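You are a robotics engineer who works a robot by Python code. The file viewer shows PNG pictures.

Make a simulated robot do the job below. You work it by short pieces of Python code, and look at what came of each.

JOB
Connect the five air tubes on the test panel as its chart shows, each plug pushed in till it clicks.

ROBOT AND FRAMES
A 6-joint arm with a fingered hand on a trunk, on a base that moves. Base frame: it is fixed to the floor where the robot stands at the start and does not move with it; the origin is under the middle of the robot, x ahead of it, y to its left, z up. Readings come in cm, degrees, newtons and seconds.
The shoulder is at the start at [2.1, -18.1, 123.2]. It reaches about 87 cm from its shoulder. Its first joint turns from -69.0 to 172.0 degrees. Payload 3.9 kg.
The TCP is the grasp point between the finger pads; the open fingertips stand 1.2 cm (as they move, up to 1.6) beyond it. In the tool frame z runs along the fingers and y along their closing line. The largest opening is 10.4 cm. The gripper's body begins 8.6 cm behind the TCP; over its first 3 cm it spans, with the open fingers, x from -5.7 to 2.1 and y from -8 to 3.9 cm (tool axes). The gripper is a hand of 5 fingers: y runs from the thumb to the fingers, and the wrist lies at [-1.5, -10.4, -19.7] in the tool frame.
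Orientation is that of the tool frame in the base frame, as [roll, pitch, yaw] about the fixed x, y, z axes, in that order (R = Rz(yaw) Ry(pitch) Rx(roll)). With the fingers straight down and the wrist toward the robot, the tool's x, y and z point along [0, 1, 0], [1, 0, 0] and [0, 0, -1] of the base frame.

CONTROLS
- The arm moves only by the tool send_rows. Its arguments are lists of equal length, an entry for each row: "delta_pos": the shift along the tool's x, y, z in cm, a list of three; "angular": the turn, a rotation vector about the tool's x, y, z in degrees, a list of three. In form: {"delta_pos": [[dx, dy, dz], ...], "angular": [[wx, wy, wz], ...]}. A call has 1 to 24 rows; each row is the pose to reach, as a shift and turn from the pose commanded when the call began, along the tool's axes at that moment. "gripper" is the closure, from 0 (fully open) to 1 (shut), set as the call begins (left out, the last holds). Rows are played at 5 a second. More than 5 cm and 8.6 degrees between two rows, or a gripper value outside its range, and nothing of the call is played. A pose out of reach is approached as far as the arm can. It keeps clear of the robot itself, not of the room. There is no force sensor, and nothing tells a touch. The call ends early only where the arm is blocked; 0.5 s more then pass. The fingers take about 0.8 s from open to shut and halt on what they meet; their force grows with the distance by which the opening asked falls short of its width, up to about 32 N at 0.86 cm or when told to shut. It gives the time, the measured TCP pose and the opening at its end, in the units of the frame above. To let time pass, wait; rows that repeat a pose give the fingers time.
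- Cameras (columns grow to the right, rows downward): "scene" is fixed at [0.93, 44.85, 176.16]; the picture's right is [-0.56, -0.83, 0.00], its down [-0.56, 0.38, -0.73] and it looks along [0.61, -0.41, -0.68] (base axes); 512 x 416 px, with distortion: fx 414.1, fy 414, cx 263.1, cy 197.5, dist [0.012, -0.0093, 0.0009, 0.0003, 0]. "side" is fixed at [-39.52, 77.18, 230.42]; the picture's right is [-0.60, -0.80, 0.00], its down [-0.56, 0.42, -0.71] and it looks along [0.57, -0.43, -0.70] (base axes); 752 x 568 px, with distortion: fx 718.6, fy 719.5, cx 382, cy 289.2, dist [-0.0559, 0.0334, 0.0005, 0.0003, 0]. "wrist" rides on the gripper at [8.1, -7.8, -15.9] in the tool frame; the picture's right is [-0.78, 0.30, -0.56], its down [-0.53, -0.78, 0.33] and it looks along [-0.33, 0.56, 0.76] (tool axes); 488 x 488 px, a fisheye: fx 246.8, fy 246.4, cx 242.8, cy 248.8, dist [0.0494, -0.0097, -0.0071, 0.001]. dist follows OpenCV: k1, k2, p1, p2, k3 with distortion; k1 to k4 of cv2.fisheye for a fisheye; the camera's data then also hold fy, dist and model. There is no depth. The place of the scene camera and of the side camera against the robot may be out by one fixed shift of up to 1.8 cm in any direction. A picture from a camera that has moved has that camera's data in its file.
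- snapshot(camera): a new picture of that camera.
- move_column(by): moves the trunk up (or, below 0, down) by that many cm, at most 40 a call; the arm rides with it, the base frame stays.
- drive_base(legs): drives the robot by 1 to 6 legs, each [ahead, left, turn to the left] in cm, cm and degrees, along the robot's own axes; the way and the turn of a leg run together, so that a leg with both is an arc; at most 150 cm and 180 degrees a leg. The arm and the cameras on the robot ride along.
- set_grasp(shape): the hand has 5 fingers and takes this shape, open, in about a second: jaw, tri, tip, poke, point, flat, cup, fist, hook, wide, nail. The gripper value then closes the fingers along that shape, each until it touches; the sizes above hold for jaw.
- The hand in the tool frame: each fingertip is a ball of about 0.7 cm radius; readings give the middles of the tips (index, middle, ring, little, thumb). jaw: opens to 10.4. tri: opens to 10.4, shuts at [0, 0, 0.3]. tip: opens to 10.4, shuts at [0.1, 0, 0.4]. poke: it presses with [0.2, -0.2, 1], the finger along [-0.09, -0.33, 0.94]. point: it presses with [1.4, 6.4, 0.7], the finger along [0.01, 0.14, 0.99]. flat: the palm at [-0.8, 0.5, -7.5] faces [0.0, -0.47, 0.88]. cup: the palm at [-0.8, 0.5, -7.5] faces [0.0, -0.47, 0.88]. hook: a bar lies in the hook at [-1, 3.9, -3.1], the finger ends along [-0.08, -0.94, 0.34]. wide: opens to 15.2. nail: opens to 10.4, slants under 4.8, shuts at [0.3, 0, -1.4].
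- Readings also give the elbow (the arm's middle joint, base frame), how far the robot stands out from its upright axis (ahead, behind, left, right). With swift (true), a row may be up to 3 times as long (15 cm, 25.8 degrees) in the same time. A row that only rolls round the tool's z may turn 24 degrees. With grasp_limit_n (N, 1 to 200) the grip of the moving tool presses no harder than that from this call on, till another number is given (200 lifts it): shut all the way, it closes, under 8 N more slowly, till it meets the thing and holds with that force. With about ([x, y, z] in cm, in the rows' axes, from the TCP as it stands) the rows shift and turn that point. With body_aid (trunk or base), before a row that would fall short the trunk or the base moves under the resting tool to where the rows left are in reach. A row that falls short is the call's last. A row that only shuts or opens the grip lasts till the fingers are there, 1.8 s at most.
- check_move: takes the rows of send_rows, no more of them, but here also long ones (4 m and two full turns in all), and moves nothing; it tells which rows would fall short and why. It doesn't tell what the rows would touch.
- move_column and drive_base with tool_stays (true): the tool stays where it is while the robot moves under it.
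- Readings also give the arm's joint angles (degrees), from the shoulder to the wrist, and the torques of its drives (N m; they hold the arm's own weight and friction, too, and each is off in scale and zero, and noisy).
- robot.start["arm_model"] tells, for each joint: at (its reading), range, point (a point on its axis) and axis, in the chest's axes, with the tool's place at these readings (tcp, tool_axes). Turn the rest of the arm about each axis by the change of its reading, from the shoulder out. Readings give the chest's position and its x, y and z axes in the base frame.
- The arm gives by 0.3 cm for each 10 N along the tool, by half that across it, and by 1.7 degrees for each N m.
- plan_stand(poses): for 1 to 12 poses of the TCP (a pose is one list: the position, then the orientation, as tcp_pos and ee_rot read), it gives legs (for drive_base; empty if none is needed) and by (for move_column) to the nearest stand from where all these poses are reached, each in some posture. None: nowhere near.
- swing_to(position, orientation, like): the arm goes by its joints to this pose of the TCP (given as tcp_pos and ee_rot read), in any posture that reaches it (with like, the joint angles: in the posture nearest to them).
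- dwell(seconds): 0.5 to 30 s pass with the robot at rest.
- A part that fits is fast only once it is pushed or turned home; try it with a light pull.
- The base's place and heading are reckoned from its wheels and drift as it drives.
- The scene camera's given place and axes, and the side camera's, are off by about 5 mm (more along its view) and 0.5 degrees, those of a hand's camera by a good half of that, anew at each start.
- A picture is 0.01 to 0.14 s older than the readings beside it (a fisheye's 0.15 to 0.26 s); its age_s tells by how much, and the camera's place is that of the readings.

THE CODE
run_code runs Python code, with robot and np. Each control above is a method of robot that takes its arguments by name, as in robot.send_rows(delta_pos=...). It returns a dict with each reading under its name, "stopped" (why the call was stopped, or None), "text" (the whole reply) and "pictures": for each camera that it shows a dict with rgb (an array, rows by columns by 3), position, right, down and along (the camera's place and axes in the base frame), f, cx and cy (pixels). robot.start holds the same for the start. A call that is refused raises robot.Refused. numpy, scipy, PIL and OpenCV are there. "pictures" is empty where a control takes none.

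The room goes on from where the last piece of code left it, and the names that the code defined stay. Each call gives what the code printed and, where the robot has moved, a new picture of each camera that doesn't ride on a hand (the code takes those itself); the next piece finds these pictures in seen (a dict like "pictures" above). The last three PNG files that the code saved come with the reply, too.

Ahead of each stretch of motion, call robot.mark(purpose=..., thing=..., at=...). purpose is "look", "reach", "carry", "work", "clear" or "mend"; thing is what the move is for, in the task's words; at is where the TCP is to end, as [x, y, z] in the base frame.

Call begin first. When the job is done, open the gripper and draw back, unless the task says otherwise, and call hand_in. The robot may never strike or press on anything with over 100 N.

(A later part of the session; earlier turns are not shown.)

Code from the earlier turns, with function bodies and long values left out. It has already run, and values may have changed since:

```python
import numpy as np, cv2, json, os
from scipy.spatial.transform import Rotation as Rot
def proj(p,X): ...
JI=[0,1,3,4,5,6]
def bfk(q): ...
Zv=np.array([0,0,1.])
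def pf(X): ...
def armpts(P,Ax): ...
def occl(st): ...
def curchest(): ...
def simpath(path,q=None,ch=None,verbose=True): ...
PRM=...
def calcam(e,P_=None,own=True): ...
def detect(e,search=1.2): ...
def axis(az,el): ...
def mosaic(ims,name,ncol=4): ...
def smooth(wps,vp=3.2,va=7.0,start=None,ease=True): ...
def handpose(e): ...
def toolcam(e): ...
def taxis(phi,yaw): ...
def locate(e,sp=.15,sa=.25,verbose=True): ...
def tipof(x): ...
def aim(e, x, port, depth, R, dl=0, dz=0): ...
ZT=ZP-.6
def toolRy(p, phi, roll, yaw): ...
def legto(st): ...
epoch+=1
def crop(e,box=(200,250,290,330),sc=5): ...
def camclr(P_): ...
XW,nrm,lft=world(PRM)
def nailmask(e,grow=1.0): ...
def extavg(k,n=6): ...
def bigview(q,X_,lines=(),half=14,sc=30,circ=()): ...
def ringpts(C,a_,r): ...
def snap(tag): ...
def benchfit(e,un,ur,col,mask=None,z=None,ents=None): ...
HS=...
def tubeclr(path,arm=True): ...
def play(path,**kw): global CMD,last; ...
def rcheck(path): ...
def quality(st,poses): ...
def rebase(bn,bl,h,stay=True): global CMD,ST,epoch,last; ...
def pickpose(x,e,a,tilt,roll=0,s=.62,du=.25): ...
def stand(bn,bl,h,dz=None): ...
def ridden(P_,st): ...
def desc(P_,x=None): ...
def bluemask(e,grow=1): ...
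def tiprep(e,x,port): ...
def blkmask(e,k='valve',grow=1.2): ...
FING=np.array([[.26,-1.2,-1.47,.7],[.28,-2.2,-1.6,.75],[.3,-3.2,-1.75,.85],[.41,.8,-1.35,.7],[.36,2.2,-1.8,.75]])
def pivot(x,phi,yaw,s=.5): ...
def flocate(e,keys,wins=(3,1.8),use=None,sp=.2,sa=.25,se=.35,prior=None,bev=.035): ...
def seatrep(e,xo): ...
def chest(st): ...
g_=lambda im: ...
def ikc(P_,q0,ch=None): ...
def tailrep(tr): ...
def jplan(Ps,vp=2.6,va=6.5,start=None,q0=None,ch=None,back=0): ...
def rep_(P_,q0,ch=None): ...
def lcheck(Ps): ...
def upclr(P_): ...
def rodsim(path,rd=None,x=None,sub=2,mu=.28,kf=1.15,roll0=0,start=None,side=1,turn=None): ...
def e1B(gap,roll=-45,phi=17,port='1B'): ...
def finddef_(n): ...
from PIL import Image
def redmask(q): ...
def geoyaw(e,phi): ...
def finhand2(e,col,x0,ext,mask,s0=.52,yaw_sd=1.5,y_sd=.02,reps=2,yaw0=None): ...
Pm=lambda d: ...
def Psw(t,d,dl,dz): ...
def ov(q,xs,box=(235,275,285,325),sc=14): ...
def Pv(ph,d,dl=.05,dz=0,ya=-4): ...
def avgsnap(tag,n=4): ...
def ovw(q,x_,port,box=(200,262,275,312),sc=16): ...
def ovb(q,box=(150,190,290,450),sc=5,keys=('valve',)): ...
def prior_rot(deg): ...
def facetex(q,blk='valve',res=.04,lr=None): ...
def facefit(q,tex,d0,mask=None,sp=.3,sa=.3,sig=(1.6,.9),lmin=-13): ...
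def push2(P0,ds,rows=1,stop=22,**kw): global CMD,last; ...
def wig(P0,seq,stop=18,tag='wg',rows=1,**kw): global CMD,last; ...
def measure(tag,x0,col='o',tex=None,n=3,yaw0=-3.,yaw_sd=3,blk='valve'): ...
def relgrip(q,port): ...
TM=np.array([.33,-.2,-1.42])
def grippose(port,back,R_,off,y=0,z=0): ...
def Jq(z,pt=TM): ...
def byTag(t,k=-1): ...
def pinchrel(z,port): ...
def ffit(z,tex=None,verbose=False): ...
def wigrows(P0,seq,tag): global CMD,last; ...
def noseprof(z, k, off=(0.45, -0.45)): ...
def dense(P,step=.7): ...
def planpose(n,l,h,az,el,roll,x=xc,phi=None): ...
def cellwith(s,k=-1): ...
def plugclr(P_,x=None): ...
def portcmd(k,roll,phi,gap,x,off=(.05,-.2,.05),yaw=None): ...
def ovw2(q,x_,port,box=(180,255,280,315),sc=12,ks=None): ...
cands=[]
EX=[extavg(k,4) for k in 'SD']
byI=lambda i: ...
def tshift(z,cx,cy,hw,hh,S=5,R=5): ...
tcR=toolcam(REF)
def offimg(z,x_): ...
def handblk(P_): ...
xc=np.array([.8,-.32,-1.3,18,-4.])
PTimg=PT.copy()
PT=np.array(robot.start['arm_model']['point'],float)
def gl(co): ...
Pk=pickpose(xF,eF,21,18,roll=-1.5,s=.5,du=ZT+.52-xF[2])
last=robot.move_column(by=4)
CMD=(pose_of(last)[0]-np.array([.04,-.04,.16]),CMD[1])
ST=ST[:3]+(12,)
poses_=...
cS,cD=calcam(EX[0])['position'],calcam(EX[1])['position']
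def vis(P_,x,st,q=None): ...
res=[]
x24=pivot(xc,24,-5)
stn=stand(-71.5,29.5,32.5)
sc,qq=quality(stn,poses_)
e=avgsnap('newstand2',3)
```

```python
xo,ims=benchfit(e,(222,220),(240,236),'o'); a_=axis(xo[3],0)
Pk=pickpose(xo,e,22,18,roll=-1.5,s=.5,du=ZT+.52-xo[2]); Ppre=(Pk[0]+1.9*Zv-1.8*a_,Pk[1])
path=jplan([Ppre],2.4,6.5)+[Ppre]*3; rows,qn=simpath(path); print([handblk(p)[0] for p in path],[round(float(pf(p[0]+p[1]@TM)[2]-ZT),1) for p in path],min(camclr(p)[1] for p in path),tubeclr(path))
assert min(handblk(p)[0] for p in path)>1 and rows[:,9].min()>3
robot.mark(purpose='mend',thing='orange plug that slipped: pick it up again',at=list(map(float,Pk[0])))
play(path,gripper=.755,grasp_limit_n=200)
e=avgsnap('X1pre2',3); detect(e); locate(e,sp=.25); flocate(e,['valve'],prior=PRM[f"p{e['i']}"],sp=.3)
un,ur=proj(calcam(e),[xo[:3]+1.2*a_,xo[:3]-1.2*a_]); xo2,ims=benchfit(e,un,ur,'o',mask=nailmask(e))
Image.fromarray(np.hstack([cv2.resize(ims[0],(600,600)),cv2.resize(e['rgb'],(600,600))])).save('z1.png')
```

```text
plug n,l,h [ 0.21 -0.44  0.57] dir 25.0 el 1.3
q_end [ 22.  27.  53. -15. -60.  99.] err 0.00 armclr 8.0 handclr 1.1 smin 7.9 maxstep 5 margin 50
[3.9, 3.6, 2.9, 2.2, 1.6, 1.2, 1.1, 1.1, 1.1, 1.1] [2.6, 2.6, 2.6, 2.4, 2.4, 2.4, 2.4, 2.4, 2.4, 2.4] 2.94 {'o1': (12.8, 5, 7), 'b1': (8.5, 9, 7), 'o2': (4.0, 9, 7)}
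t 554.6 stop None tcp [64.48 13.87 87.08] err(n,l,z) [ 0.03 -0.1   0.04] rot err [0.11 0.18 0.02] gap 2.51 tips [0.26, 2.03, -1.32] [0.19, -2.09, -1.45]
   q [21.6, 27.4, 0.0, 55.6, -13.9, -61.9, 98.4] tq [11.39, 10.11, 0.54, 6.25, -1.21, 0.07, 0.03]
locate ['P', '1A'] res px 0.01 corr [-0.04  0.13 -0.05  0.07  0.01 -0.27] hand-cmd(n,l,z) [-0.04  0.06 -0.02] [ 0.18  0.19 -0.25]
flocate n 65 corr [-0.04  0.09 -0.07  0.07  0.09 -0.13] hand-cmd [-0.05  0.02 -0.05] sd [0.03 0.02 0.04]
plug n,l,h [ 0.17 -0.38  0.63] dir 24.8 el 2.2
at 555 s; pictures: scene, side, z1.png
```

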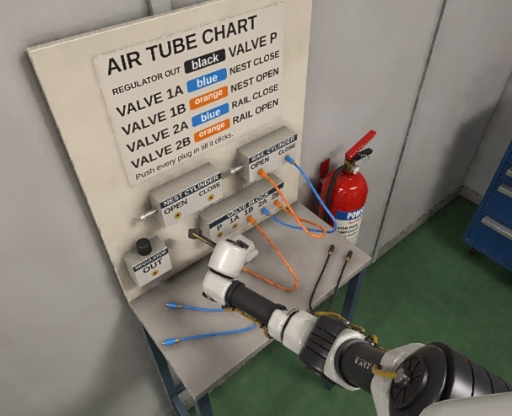

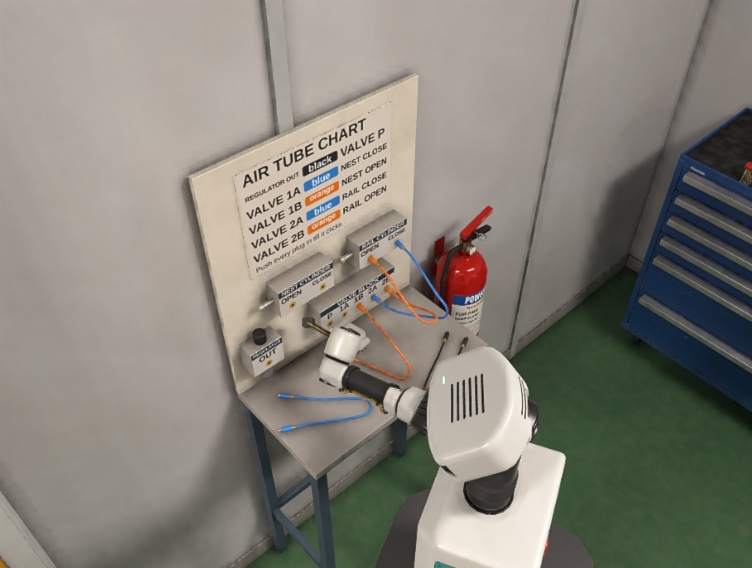

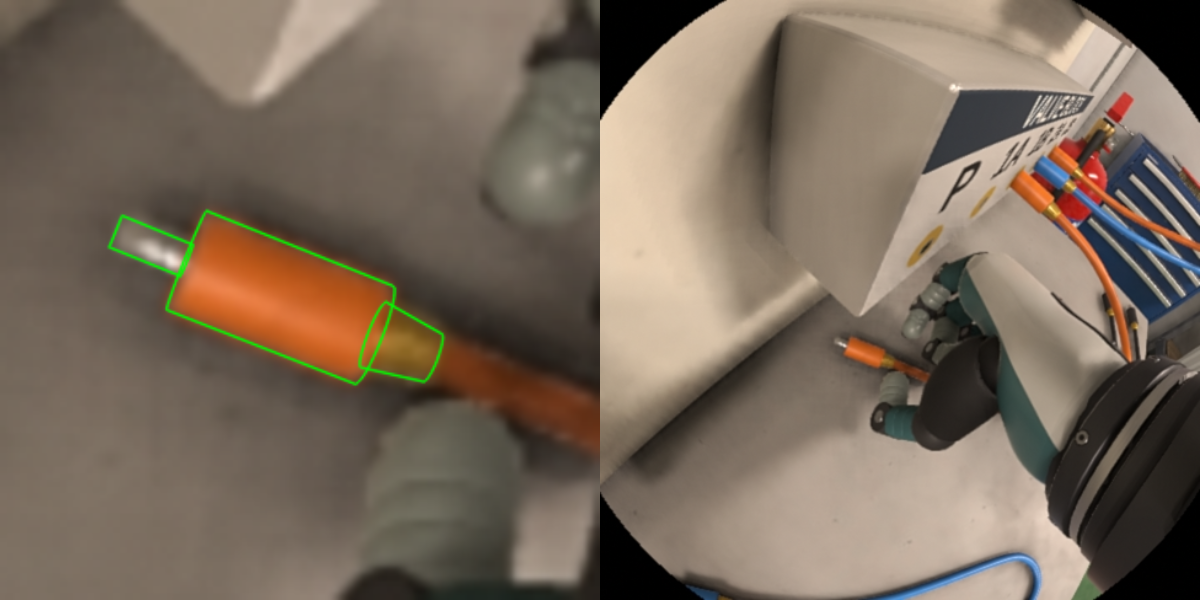

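```python
tq0=np.array(last['joint torques']); xo=xo2
Ps_=pickpose(xo,e,21.5,18,roll=-1.5,s=.5,du=ZT+.48-xo[2]); L1=(Ps_[0]+.7*Zv-.25*a_,Ps_[1])
path=smooth([L1,Ps_],1.0,5,ease=False)+[Ps_]*2; simpath(path); print([handblk(p)[0] for p in path])
play(path,gripper=.755)
e=avgsnap('X1seat2',2); flocate(e,['valve'],prior=PRM[f"p{byTag('X1pre2')['i']}"],sp=.25)
un,ur=proj(calcam(e),[xo[:3]+1.2*a_,xo[:3]-1.2*a_]); x2,ims=benchfit(e,un,ur,'o',mask=nailmask(e)); seatrep(e,x2); eS_=e
Image.fromarray(np.hstack([cv2.resize(ims[0],(600,600)),g_(crop(e,(190,230,290,330),6))])).save('z1.png')
```

```text
q_end [ 29.  25.  41. -20. -53. 102.] err 0.00 armclr 6.5 handclr -0.2 smin 5.9 maxstep 6 margin 39
[0.7, 0.6, 1.1, 1.1, 1.1]
t 555.6 stop None tcp [66.01 14.85 85.39] err(n,l,z) [0.06 0.03 0.25] rot err [0.04 0.08 0.45] gap 2.51 tips [0.26, 2.03, -1.32] [0.34, -2.01, -1.66]
   q [27.6, 25.2, 0.0, 43.4, -18.9, -54.8, 100.5] tq [11.93, 8.19, 0.87, 4.64, -0.78, -0.08, 0.07]
flocate n 34 corr [-0.09  0.06 -0.12  0.02  0.09  0.03] hand-cmd [-0.05  0.11  0.13] sd [0.06 0.22 0.22]
plug n,l,h [ 0.15 -0.18  0.59] dir 24.2 el 0.2
tips h [0.54 0.77] F 0.8 plug ahead 0.53 left 0.18 up -0.07 yaw diff -2.1
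at 556 s; pictures: scene, side, z1.png
```

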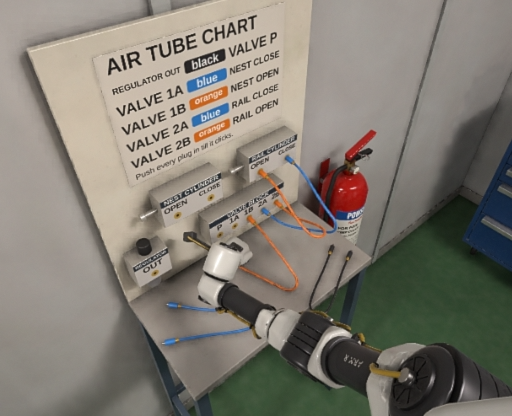

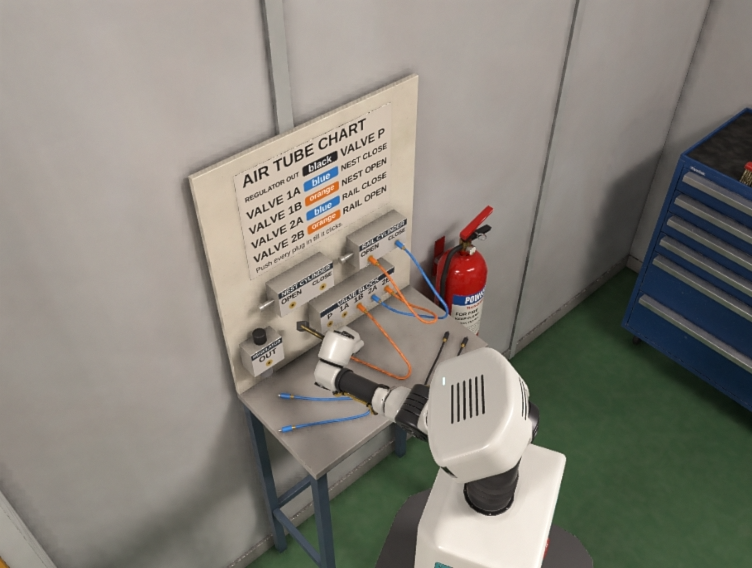

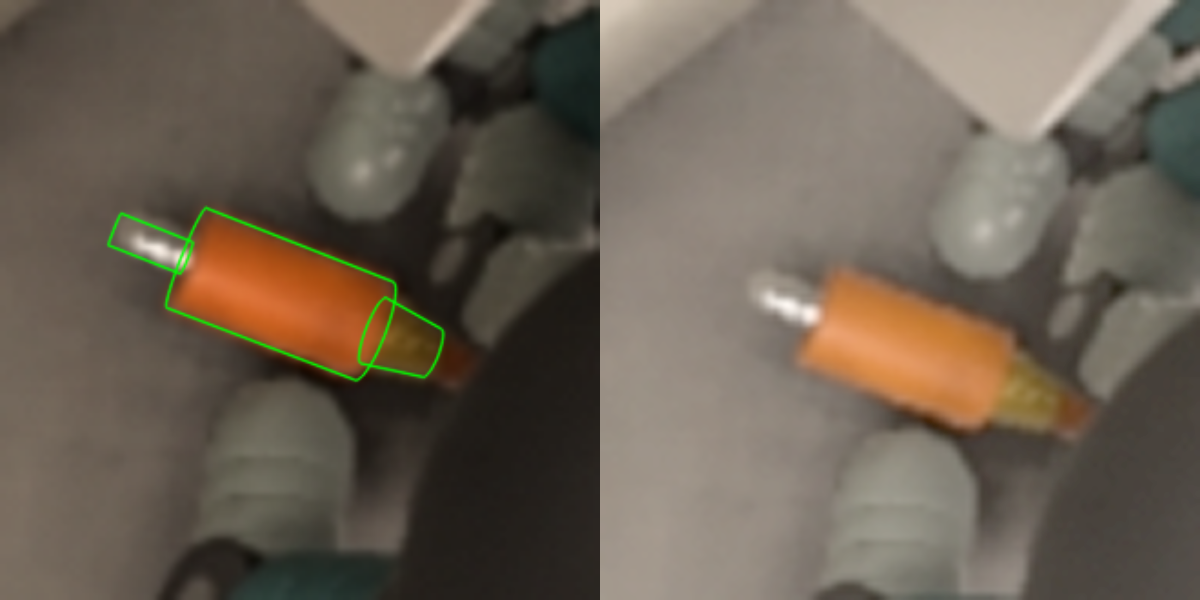

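```python
Pc=(Ps_[0]-.12*Zv,Ps_[1])
play([Pc]*8,gripper=1.0,grasp_limit_n=5)
e=avgsnap('X1close3',3); xg=finhand2(e,'o',xc,[],nailmask(e)|blkmask(e,'valve'),yaw_sd=4,yaw0=-4,reps=3)
PT_=PT; 
def offimg(z,x_):
    a=taxis(*x_[3:5]); U=proj(toolcam(z),[x_[:3]+1.2*a,x_[:3]-1.2*a]); t=(U[1]-U[0]); t/=np.linalg.norm(t); n_=np.array([-t[1],t[0]]); uu=proj(tcR,[PTimg])[0]
    dt_,v1=tshift(z,243,305,11,9); di,v2=tshift(z,255,263,9,7); c=uu+(dt_+di)/2
    dz=np.cross(a,[0,1,0]); k=(proj(tcR,[PTimg+.5*dz])[0]-uu)@n_/.5
    return round(float(((U[0]-c)@n_)/k),2),dt_,di,round(v1,2),round(v2,2)
print(offimg(e,xg))
mosaic([g_(crop(z,(200,245,290,335),6)) for z in (byI(168),byI(350),e)],'z1.png')
```

```text
t 557.4 stop None tcp [65.94 14.78 85.16] err(n,l,z) [-0.02 -0.03  0.14] rot err [ 0.01 -0.06  0.42] gap 0.79 tips [0.36, 0.9, -1.38] [0.47, -1.26, -1.59]
   q [27.7, 25.1, 0.0, 43.0, -19.2, -54.5, 100.7] tq [10.98, 8.01, 0.75, 4.59, -0.85, -0.13, 0.03]
X1close3 C [ 0.83 -0.28 -1.33] phi 13.8 yaw -3.9 (prior -4.0) s 0.44 off 0.05 rms 1.28 tip [ 2.86 -0.42 -0.83]
(0.03, array([-1.2, -1. ]), array([-0.2, -0.2]), 0.64, 0.82)
at 557 s; pictures: scene, side, z1.png
```

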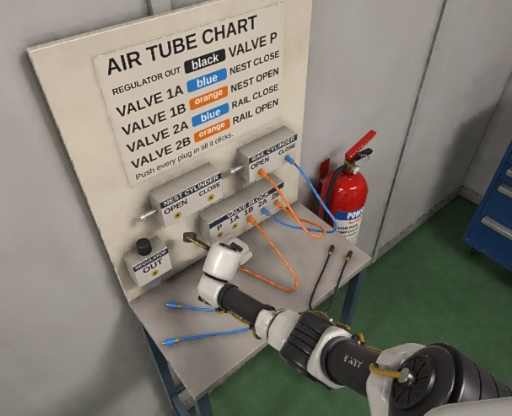

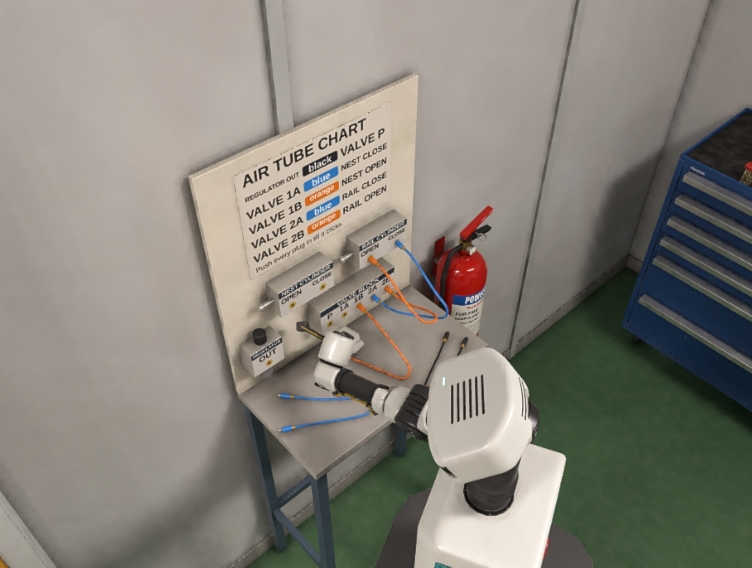

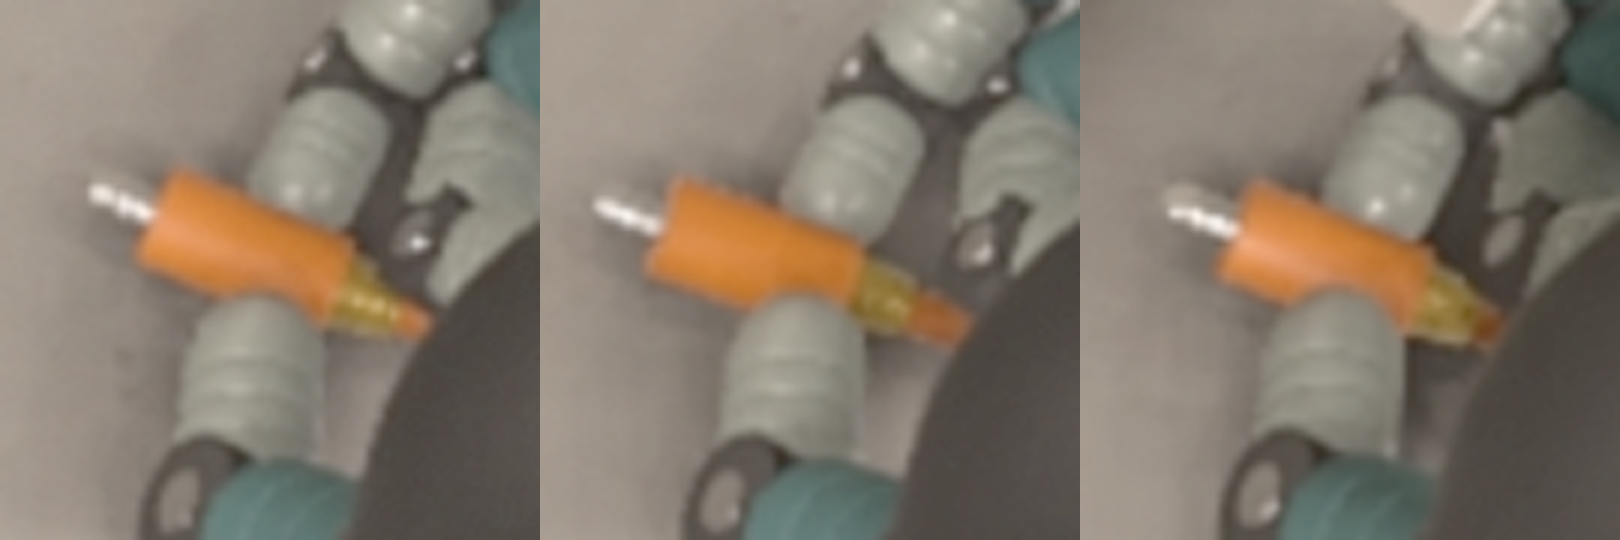

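```python
xc=np.array([.83,-.3,-1.3,15,-4.]); ROLL=58; port='NO'
def portcmd(k,roll,phi,gap,x,off=(.05,-.2,.05),yaw=None,s=.5):
    xx=pivot(x,phi,x[4] if yaw is None else yaw,s=s); R_=toolRy(nrm,phi,roll,xx[4]); return XW[k]-gap*nrm-R_@tipof(xx)-(off[0]*nrm+off[1]*lft+off[2]*Zv),R_
PNO=portcmd('NO',ROLL,24,1.1,xc,off=(0,-.05,-.05),yaw=-7)
w0=(Pc[0]+1.1*Zv-.7*a_,Pc[1]); q0,_=ikc(w0,last['joint angles'])
carry=smooth([w0],.9,7,start=Pc,ease=False)+jplan([planpose(-4.5,1.2,4.5,24,2,3),planpose(-6,6,16,16,8,30),PNO],3,7.5,start=w0,q0=q0)+[PNO]*3
rows,qn=simpath(carry); print(len(carry),[handblk(p)[0] for p in carry],[plugclr(p)[0] for p in carry],min(camclr(p)[1] for p in carry),tubeclr(carry))
assert rows[:,9].min()>3 and min(plugclr(p)[0] for p in carry)>.6 and min(handblk(p)[0] for p in carry)>.5; t=rcheck(carry); assert 'every row' in t
robot.mark(purpose='carry',thing='orange plug to port NEST OPEN',at=list(map(float,PNO[0])))
play(carry,gripper=1.0,grasp_limit_n=12)
e0=snap('NO2_pre'); e0['rings']={}
flocate(e0,['nest','valve','rail'],prior=[0,0,0,0,0,0],wins=(4,2.5,1.8),sp=.3)
xa=finhand2(e0,'o',xc,[],nailmask(e0)|bluemask(e0,0),yaw_sd=6,yaw0=-7,reps=2); tiprep(e0,xa,port)
e=avgsnap('NO2_a',2); flocate(e,['nest','valve','rail'],prior=PRM[f"p{e0['i']}"],sp=.3)
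xa=finhand2(e,'o',xa,[],nailmask(e)|bluemask(e,0),yaw_sd=6,yaw0=-7,reps=2); tiprep(e,xa,port)
Image.fromarray(np.vstack([ovw2(z,z['x'],port) for z in (e0,e)])).save('z1.png'); Image.fromarray(e['rgb']).resize((976,976),Image.LANCZOS).save('w.png')
```

```text
q_end [ 27.  49.  92.  57. -98. 143.] err 0.00 armclr 6.8 handclr 0.2 smin 6.0 maxstep 9 margin 17
20 [0.9, 0.7, 0.9, 1.8, 3.0, 3.1, 3.1, 3.1, 3.3, 4.0, 4.5, 4.3, 4.2, 3.5, 2.9, 2.4, 2.3, 2.3, 2.3, 2.3] [2.6, 2.9, 3.3, 4.5, 4.9, 3.4, 2.0, 2.0, 2.7, 3.9, 4.7, 5.1, 3.7, 2.0, 1.1, 0.9, 0.8, 0.8, 0.8, 0.8] 2.49 {'o1': (12.0, 8, 5), 'b1': (9.1, 2, 7), 'o2': (4.5, 3, 7)}
check: every row is in reach | fingertips at the last pose, as now bent (base frame): [[61.2, 24.7, 110.5], [58.8, 22.6, 113.6], [57.0, 22.7, 114.0], [55.8, 22.6, 114.1], [61.3, 25.7, 112.4]]
t 561.5 stop None tcp [ 61.32  26.33 110.41] err(n,l,z) [-0.07 -0.08 -0.02] rot err [-0.27 -0.08  0.29] gap 0.6 tips [0.35, 0.92, -1.28] [0.29, -1.4, -1.49]
   q [26.6, 49.3, 0.0, 93.4, 57.4, -97.8, 143.9] tq [11.86, 11.97, 0.76, 4.94, -0.66, 0.4, 0.07]
flocate n 97 corr [-0.1   0.   -0.05 -0.06  0.09 -0.04] hand-cmd [-0.19 -0.09 -0.08] sd [0.03 0.06 0.05]
NO2_pre C [ 0.86 -0.4  -1.11] phi 18.9 yaw -8.1 (prior -7.0) s 0.62 off 0.09 rms 1.35 tip [ 2.82 -0.7  -0.43]
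tip-port [-1.19 -0.05  0.11] dir left -3.4 up 3.7 deg
flocate n 100 corr [-0.11  0.   -0.07 -0.05  0.02 -0.03] hand-cmd [-0.19 -0.08 -0.1 ] sd [0.03 0.06 0.05]
NO2_a C [ 0.87 -0.38 -1.06] phi 19.9 yaw -7.5 (prior -7.0) s 0.64 off 0.11 rms 1.27 tip [ 2.82 -0.66 -0.36]
tip-port [-1.16 -0.01  0.02] dir left -2.9 up 2.8 deg
at 562 s; pictures: scene, side, z1.png, w.png
```

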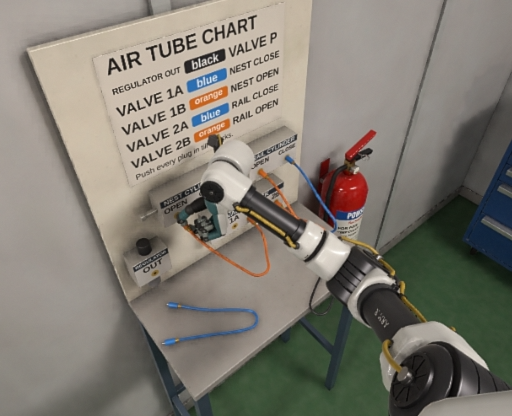

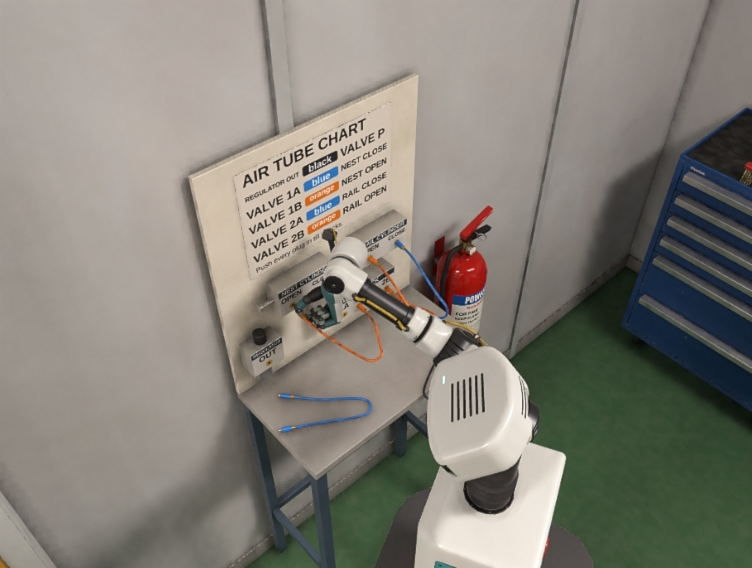

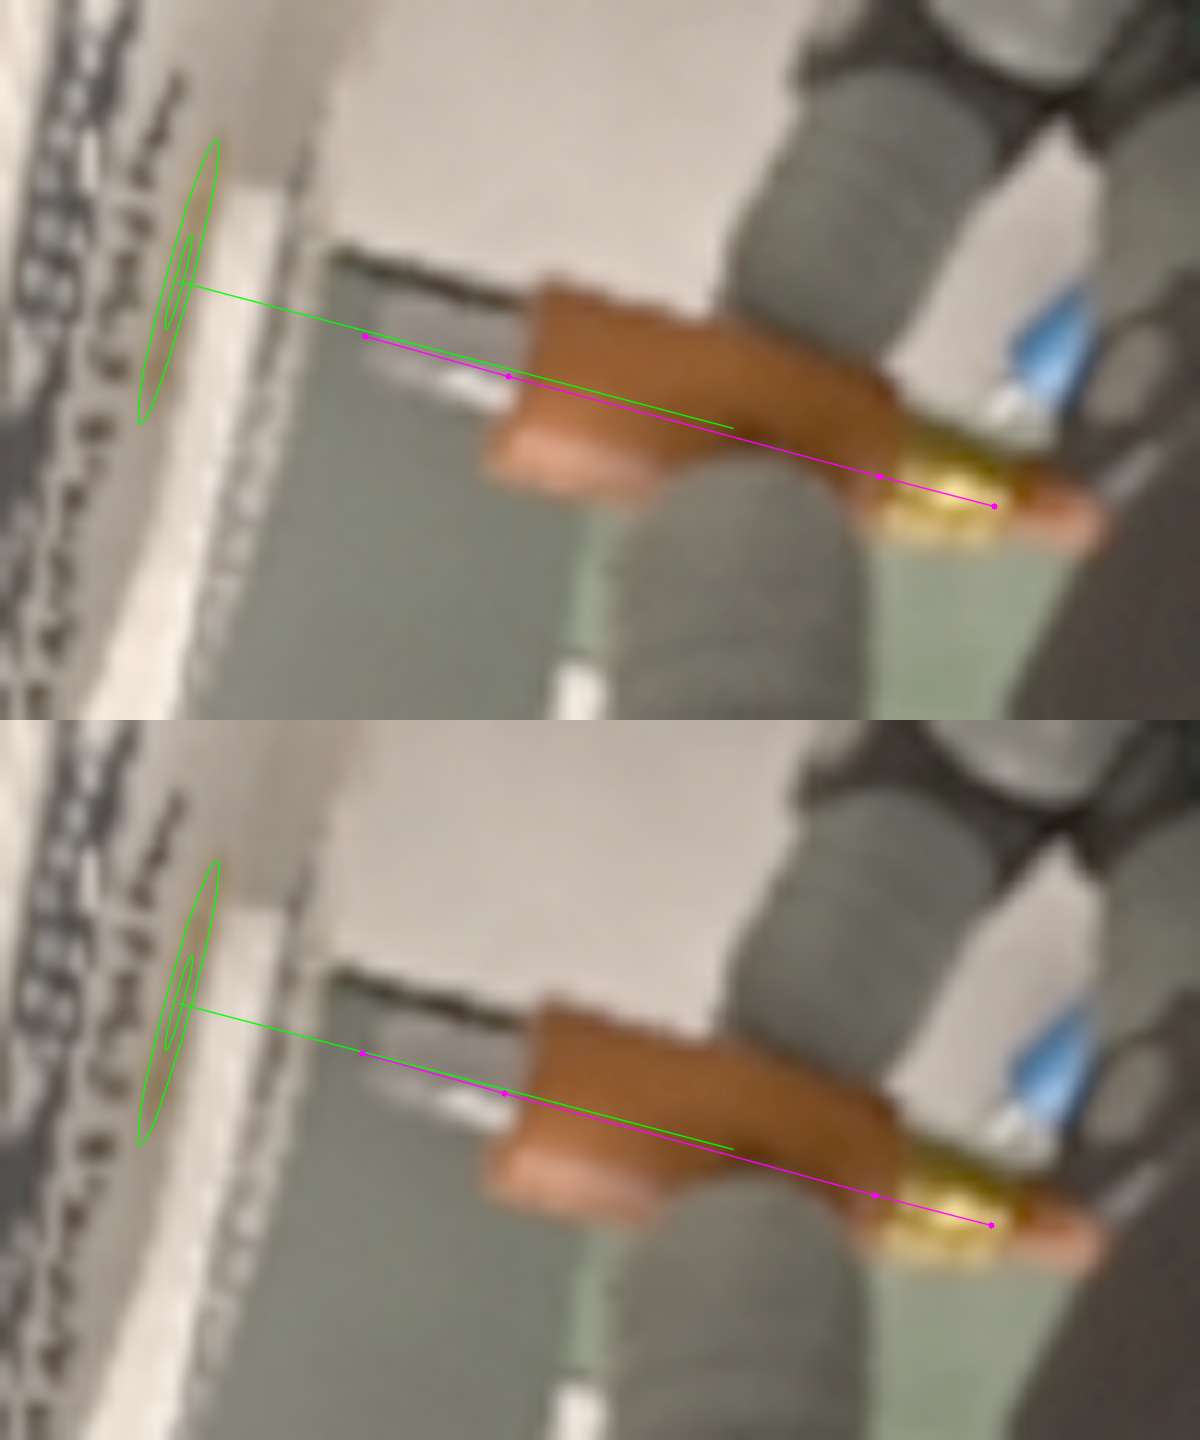

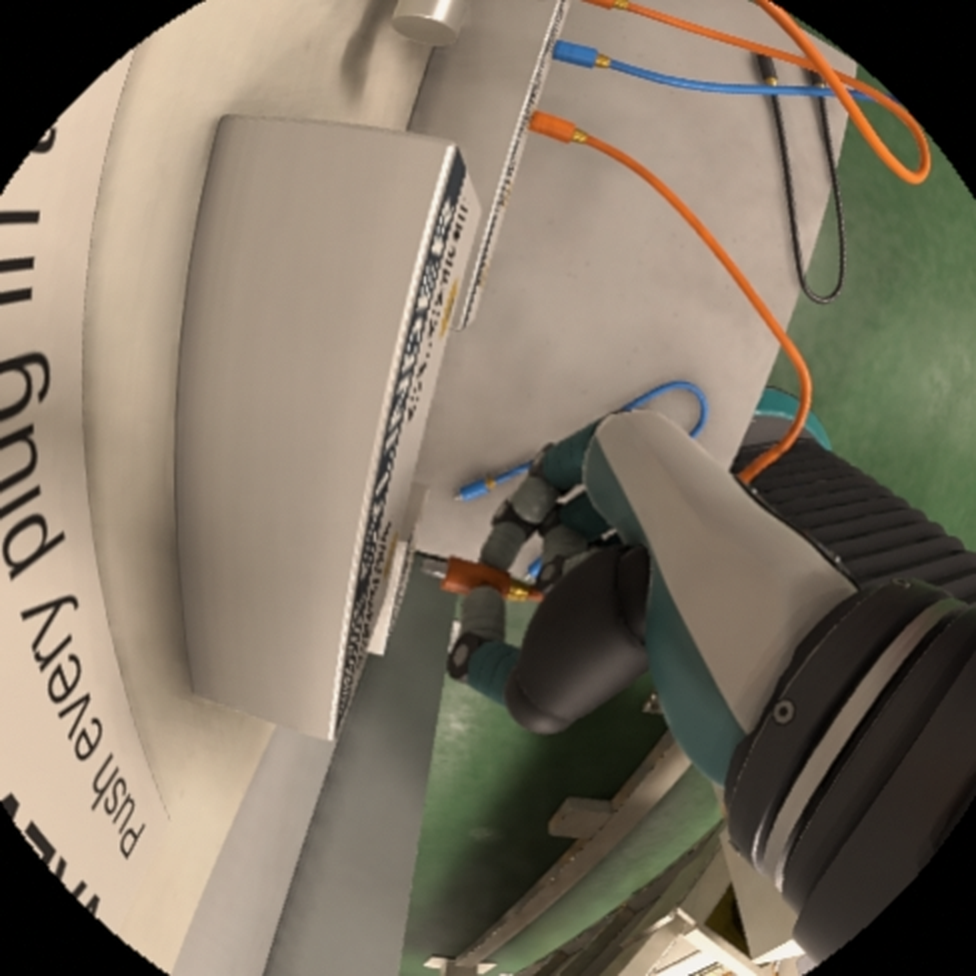

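```python
e=avgsnap('NO2_b',6); flocate(e,['nest','valve','rail'],prior=PRM[f"p{e0['i']}"],sp=.3); mo=nailmask(e)|bluemask(e,0)
cands=[]
for y0 in (-5,-7.5,-10):
    x_=finhand2(e,'o',pivot(xa,20+(y0+7.5)*2.2,y0,s=.6),[],mo,yaw_sd=.3,yaw0=y0,y_sd=.01,reps=2); tiprep(e,x_,port); cands.append(x_)
for c in (cands[0],cands[2]): x_=finhand2(e,'o',c,[],mo,yaw_sd=30,yaw0=-7,y_sd=.01,reps=4); tiprep(e,x_,port)
EX=[extavg(k,12) for k in 'SD']; hp_,hR=handpose(e); cols=[(0,255,0),(255,0,255),(0,255,255)]
lines=[(np.array([hp_+hR@(c[:3]+s*taxis(*c[3:5])) for s in (2.1,-1.2,-1.97,-3.5)]),k) for c,k in zip(cands,cols)]+[(ringpts(XW[port],nrm,.9),(255,255,255))]
Image.fromarray(np.hstack([g_(bigview(D,XW[port]-2.8*nrm,lines,half=18,sc=26)) for D in EX])).save('z1.png')
Image.fromarray(np.hstack([g_(bigview(D,XW[port]-2.8*nrm,[],half=18,sc=26)) for D in EX])).save('z2.png')
```

```text
flocate n 100 corr [-0.12 -0.   -0.07 -0.05  0.   -0.03] hand-cmd [-0.19 -0.09 -0.1 ] sd [0.03 0.06 0.05]
NO2_b C [ 0.82 -0.37 -1.06] phi 25.0 yaw -5.1 (prior -5.0) s 0.60 off 0.08 rms 1.32 tip [ 2.72 -0.55 -0.17]
tip-port [-1.2   0.11 -0.18] dir left 0.2 up -2.0 deg
NO2_b C [ 0.88 -0.4  -1.1 ] phi 19.5 yaw -7.6 (prior -7.5) s 0.64 off 0.08 rms 1.32 tip [ 2.84 -0.68 -0.41]
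tip-port [-1.16 -0.05  0.06] dir left -3.2 up 3.1 deg
NO2_b C [ 0.91 -0.43 -1.16] phi 14.1 yaw -10.1 (prior -10.0) s 0.65 off 0.08 rms 1.32 tip [ 2.91 -0.8  -0.65]
tip-port [-1.18 -0.2   0.3 ] dir left -6.2 up 8.0 deg
NO2_b C [ 0.84 -0.37 -1.05] phi 23.2 yaw -5.8 (prior -7.0) s 0.62 off 0.10 rms 1.32 tip [ 2.76 -0.58 -0.23]
tip-port [-1.18  0.07 -0.12] dir left -1.0 up -0.5 deg
NO2_b C [ 0.91 -0.43 -1.16] phi 14.1 yaw -10.1 (prior -7.0) s 0.65 off 0.08 rms 1.32 tip [ 2.91 -0.8  -0.65]
tip-port [-1.18 -0.2   0.3 ] dir left -6.2 up 8.0 deg
at 562 s; pictures: z1.png, z2.png
```

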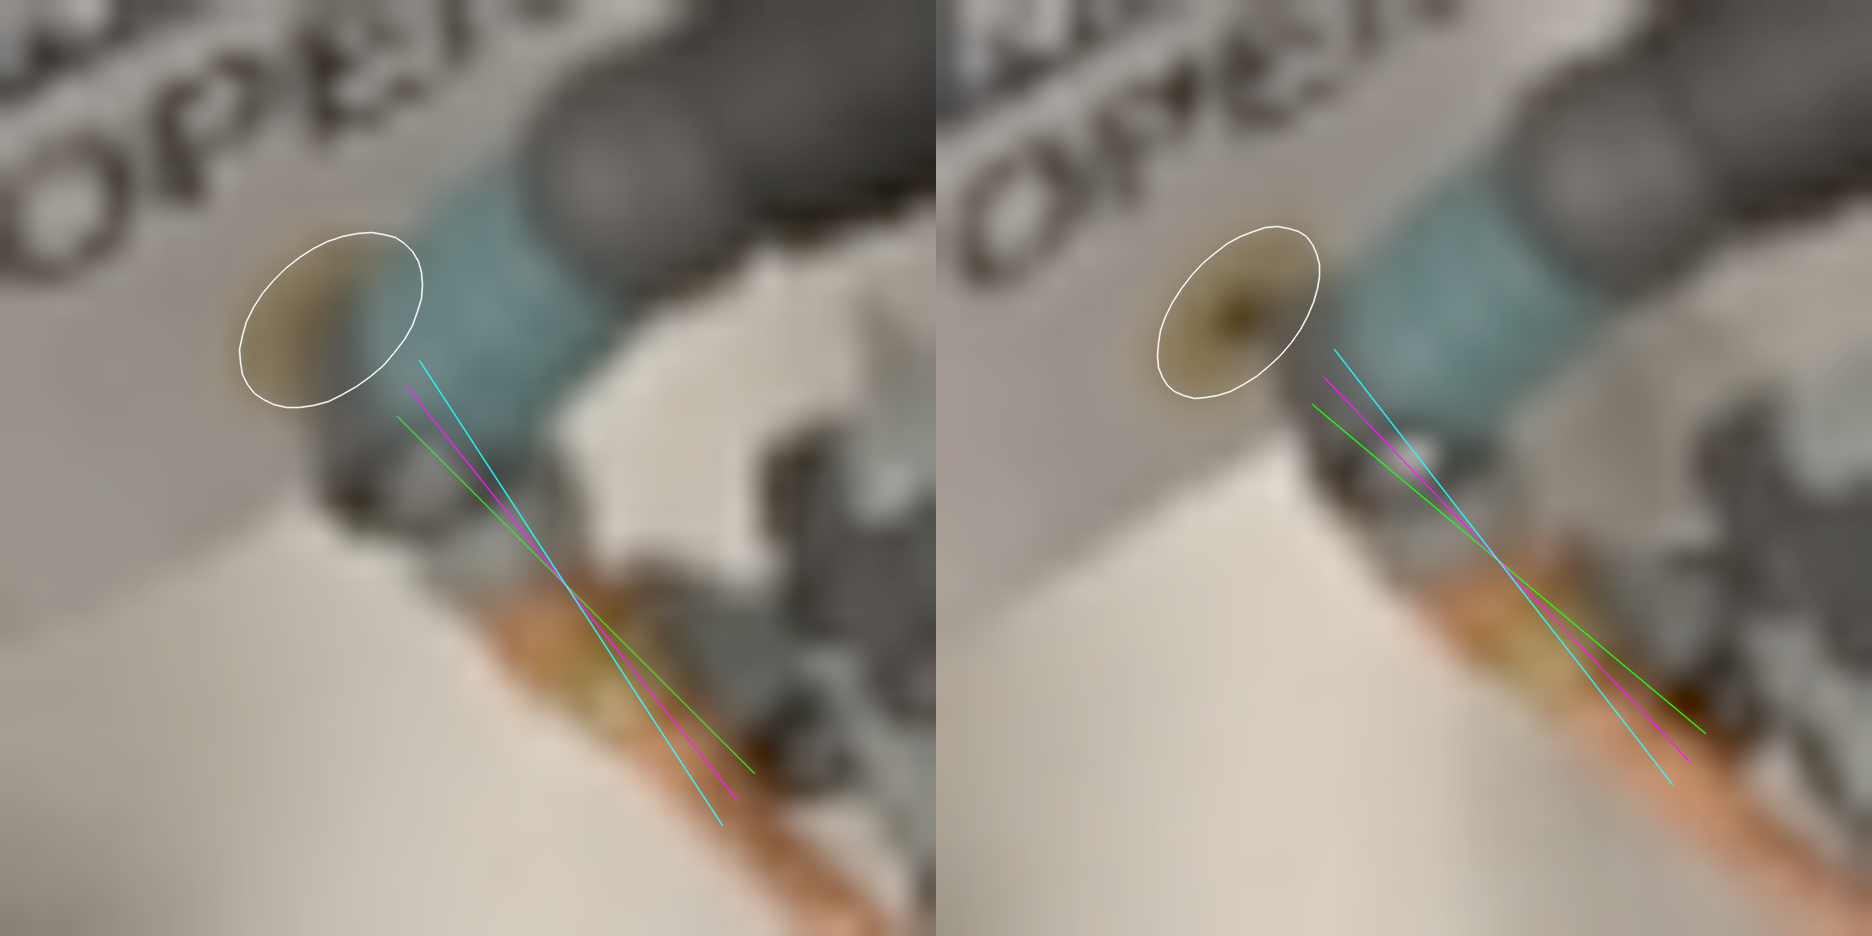

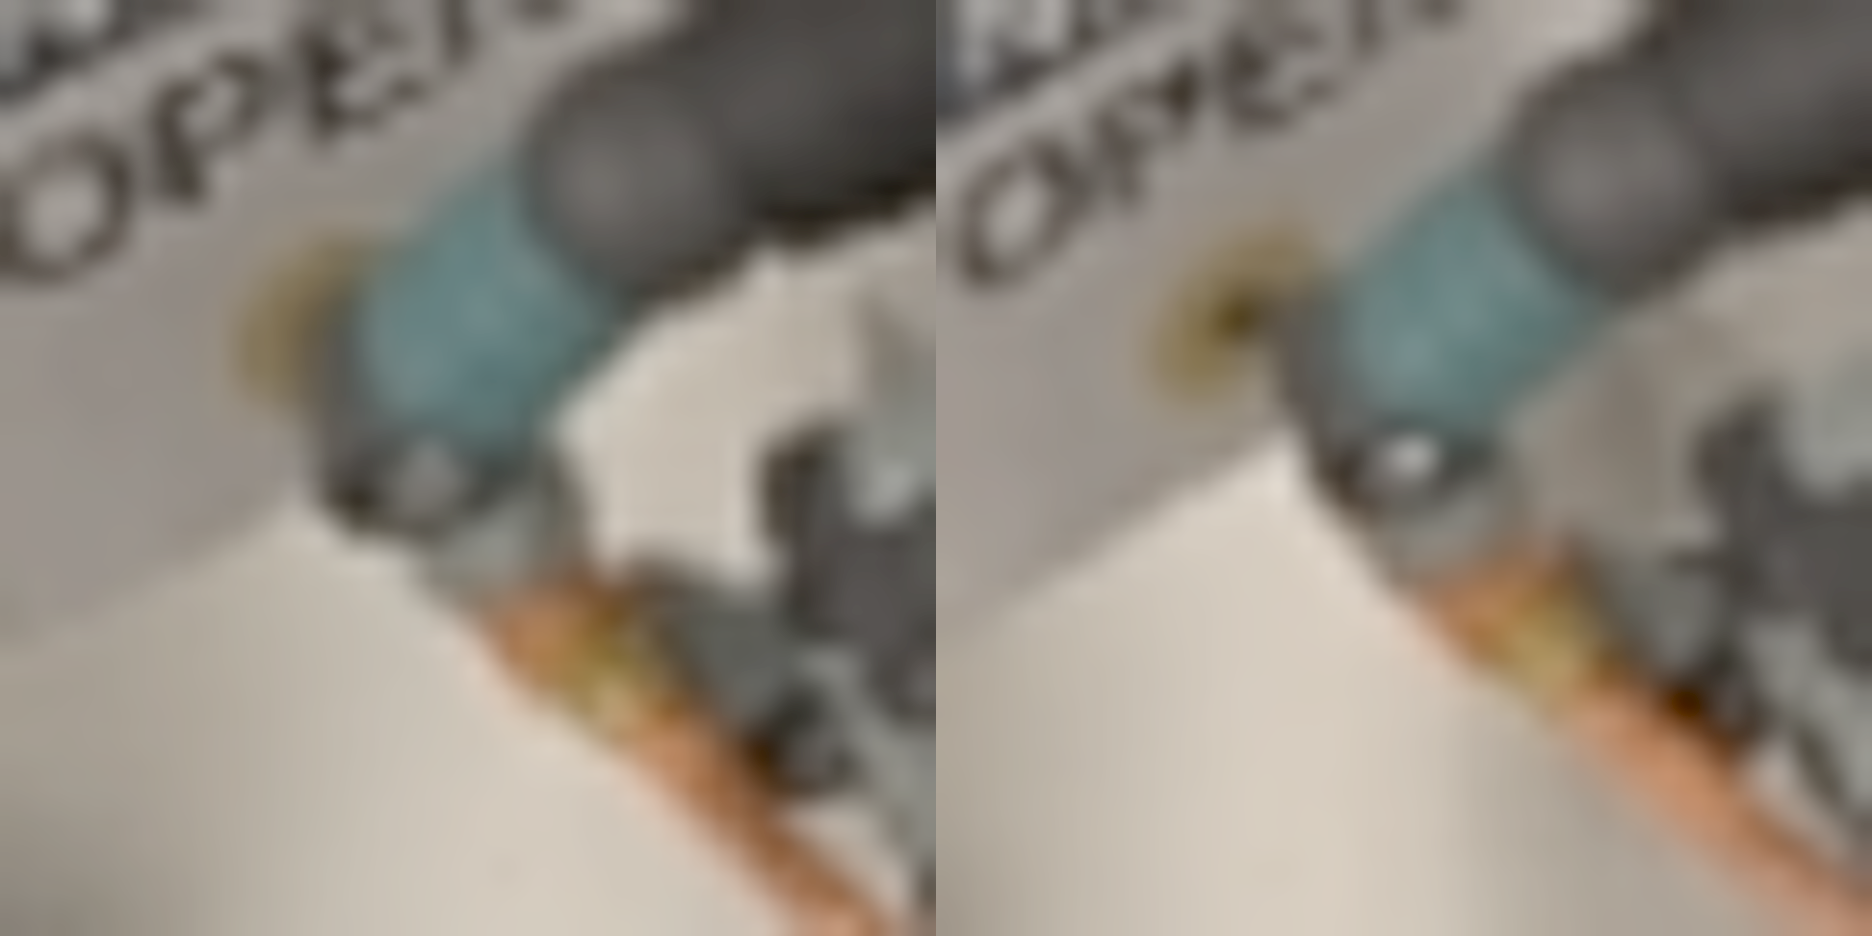

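```python
e1_=e; xh=xh0=cands[0]*.85+cands[1]*.15; tiprep(e,xh,port)
Rm=toolRy(nrm,24.2,ROLL,-6)
Pm=lambda d,dl=0,dz=0:aim(e1_,xh,port,d,Rm,dl=-.06+dl,dz=.09+dz)
path=[Pm(-.7),Pm(-.3),Pm(-.25)]; simpath(path+[Pm(1.6)]); print(camclr(Pm(1.6)))
robot.mark(purpose='work',thing='orange plug into port NEST OPEN till it clicks',at=list(map(float,Pm(.9)[0])))
play(path); TQ0=np.array(last['joint torques']); p0=pf(np.array(last['tcp_pos'])); FE=[]; P0=Pm(0)
F=wigrows(P0,[(.05,0,0),(.3,0,0),(.3,0,0),(.3,0,0)],'NO2_t1')
z=FE[-1]; z['rings']={}; flocate(z,['nest','valve','rail'],prior=PRM[f"p{e1_['i']}"],sp=.3)
x_=finhand2(z,'o',xh,[],nailmask(z)|bluemask(z,0)|blkmask(z,'nest',.5),yaw_sd=1,yaw0=-5.7,reps=2); tiprep(z,x_,port)
Image.fromarray(ovw2(z,x_,port)).save('z1.png')
```

```text
tip-port [-1.19  0.09 -0.14] dir left -0.3 up -1.2 deg
q_end [ 34.  44.  83.  51. -98. 136.] err 0.00 armclr 8.2 handclr -0.4 smin 6.0 maxstep 6 margin 17
('panel', np.float64(1.85))
t 562.7 stop None tcp [ 62.27  26.31 110.68] err(n,l,z) [-0.08 -0.04  0.06] rot err [0.01 0.01 0.01] gap 0.6 tips [0.35, 0.92, -1.28] [0.29, -1.4, -1.49]
   q [28.5, 48.3, 0.0, 90.9, 56.0, -97.5, 141.7] tq [12.91, 10.98, 0.76, 5.08, -0.7, 0.34, 0.16]
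NO2_t1 cmd [0.3 0.  0. ] tcp moved [ 0.57  0.06 -0.06] F 3.2 [ 0.03  1.16  0.08 -0.19  0.56  0.08] [ 0.35  0.92 -1.28] [ 0.4  -1.37 -1.57] None
flocate n 69 corr [-0.16 -0.03 -0.08 -0.05 -0.04  0.31] hand-cmd [-0.27 -0.02 -0.1 ] sd [0.04 0.06 0.05]
NO2_t1 C [ 0.75 -0.34 -1.12] phi 20.3 yaw -6.3 (prior -5.7) s 0.47 off 0.15 rms 1.47 tip [ 2.71 -0.57 -0.4 ]
tip-port [ 0.11 -0.14  0.18] dir left -3.0 up 2.5 deg
at 564 s; pictures: scene, side, z1.png
```

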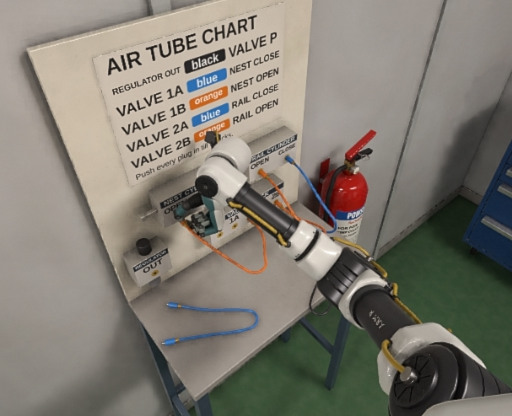

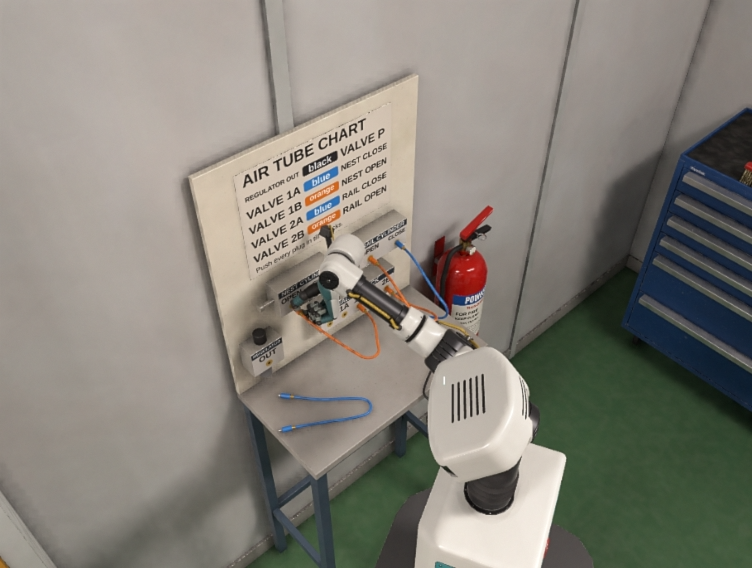

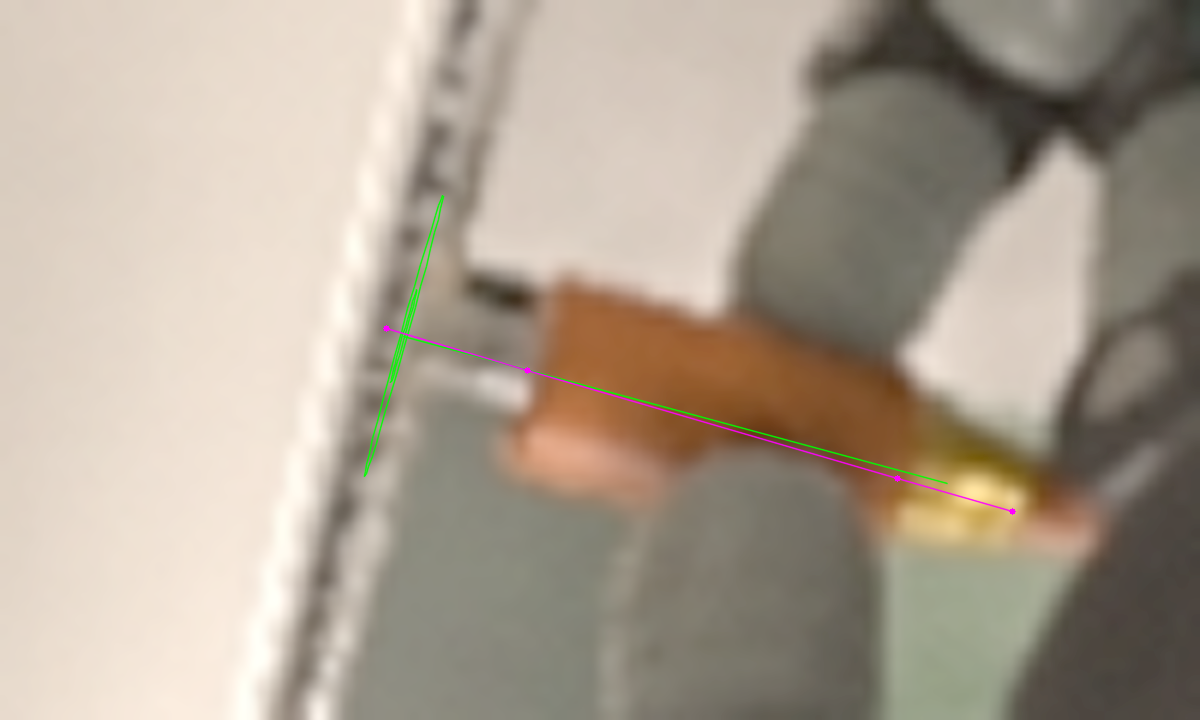

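```python
def defl(z):
    v=(z['tcp']+z['R']@TM)-(z['cmd'][0]+z['cmd'][1]@TM); return np.r_[v@nrm,v@lft,v[2]],Rot.from_matrix(z['R']@z['cmd'][1].T).as_rotvec(degrees=True)
tags=['1B_push2','1B_unl','1B_load20','1B_m4','1B_m5','1B_g','1B_load19','1B_m6','1B_w1','1B_w2','1B_w3','1B_m7','1B_w5','1B_pull2','1B_rel','1B_x1','1B_x2','1B_a','1B_c']
ch10=(np.array([-9.2,43.1,133.5]),curchest()[1]); base=byTag('1B_m5'); A=[];B=[];Q=[]
for t in tags:
    z=byTag(t); F_=(z['tq']-base['tq'])[5]/.18; d_,r_=defl(z); A.append([F_,1]); B.append(np.r_[d_,r_]); Q.append(z['q'][JI])
A=np.array(A);B=np.array(B); co=np.linalg.lstsq(A,B,rcond=None)[0]; print('per N (n,l,z,rx,ry,rz)',co[0].round(4),'res',(B-A@co).std(0).round(2))
for nm,ts,J6,b in (('RO',['RO_b','RO_1.0','RO_1.3','RO_1.6','RO_pull-0.5','RO_pull-0.85','RO_pull-1.1'],.235,'RO_b'),('RC',['RC_5','RC_7','RC_8','RC_9','RC_10','RC_11','RC_12','RC_g','RC_pu'],.235,'RC_5'),('2B',['2Bn3','2B_0.7','2B_1.0','2B_1.3','2B_1.6','2B_1.8','2B_1.1','2B_0.8','2B_0.55'],.235,'2Bn3')):
    A=[];B=[]
    for t in ts:
        z=byTag(t); A.append([(z['tq']-byTag(b)['tq'])[5]/J6,1]); B.append(np.r_[defl(z)])
    A=np.array(A);B=np.array(B); c2=np.linalg.lstsq(A,B,rcond=None)[0]; print(nm,c2[0].round(4),'q',byTag(b)['q'].round(0),desc(byTag(b)['cmd']))
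print(byTag('1B_m5')['q'],last['joint angles'])
```

```text
per N (n,l,z,rx,ry,rz) [-0.05 -0.01 -0.   -0.01 -0.   -0.02] res [0.09 0.07 0.06 0.05 0.08 0.12]
RO [-0.06 -0.   -0.01 -0.01  0.03  0.02] q [  46.   51.    0.   87.   82. -106.  138.] [ -2.5 -13.7  25.6   8.7   0.2  76.6]
RC [-0.05 -0.    0.    0.    0.02  0.  ] q [  46.   50.    0.   58.   77. -107.  109.] [ -2.4 -22.3  25.2  14.3  -2.7  79.8]
2B [-0.04 -0.    0.   -0.01  0.02  0.  ] q [ 40.  50.   0.  58.  90. -98. 105.] [ -2.2 -19.6  11.6  13.7   2.4  88.7]
[ 21.7  33.2   0.   39.5 -59.3 -73.4 132.2] [30.0, 47.1, 0.0, 89.1, 54.7, -97.9, 140.5]
at 564 s; pictures: none, as the robot has not moved
```

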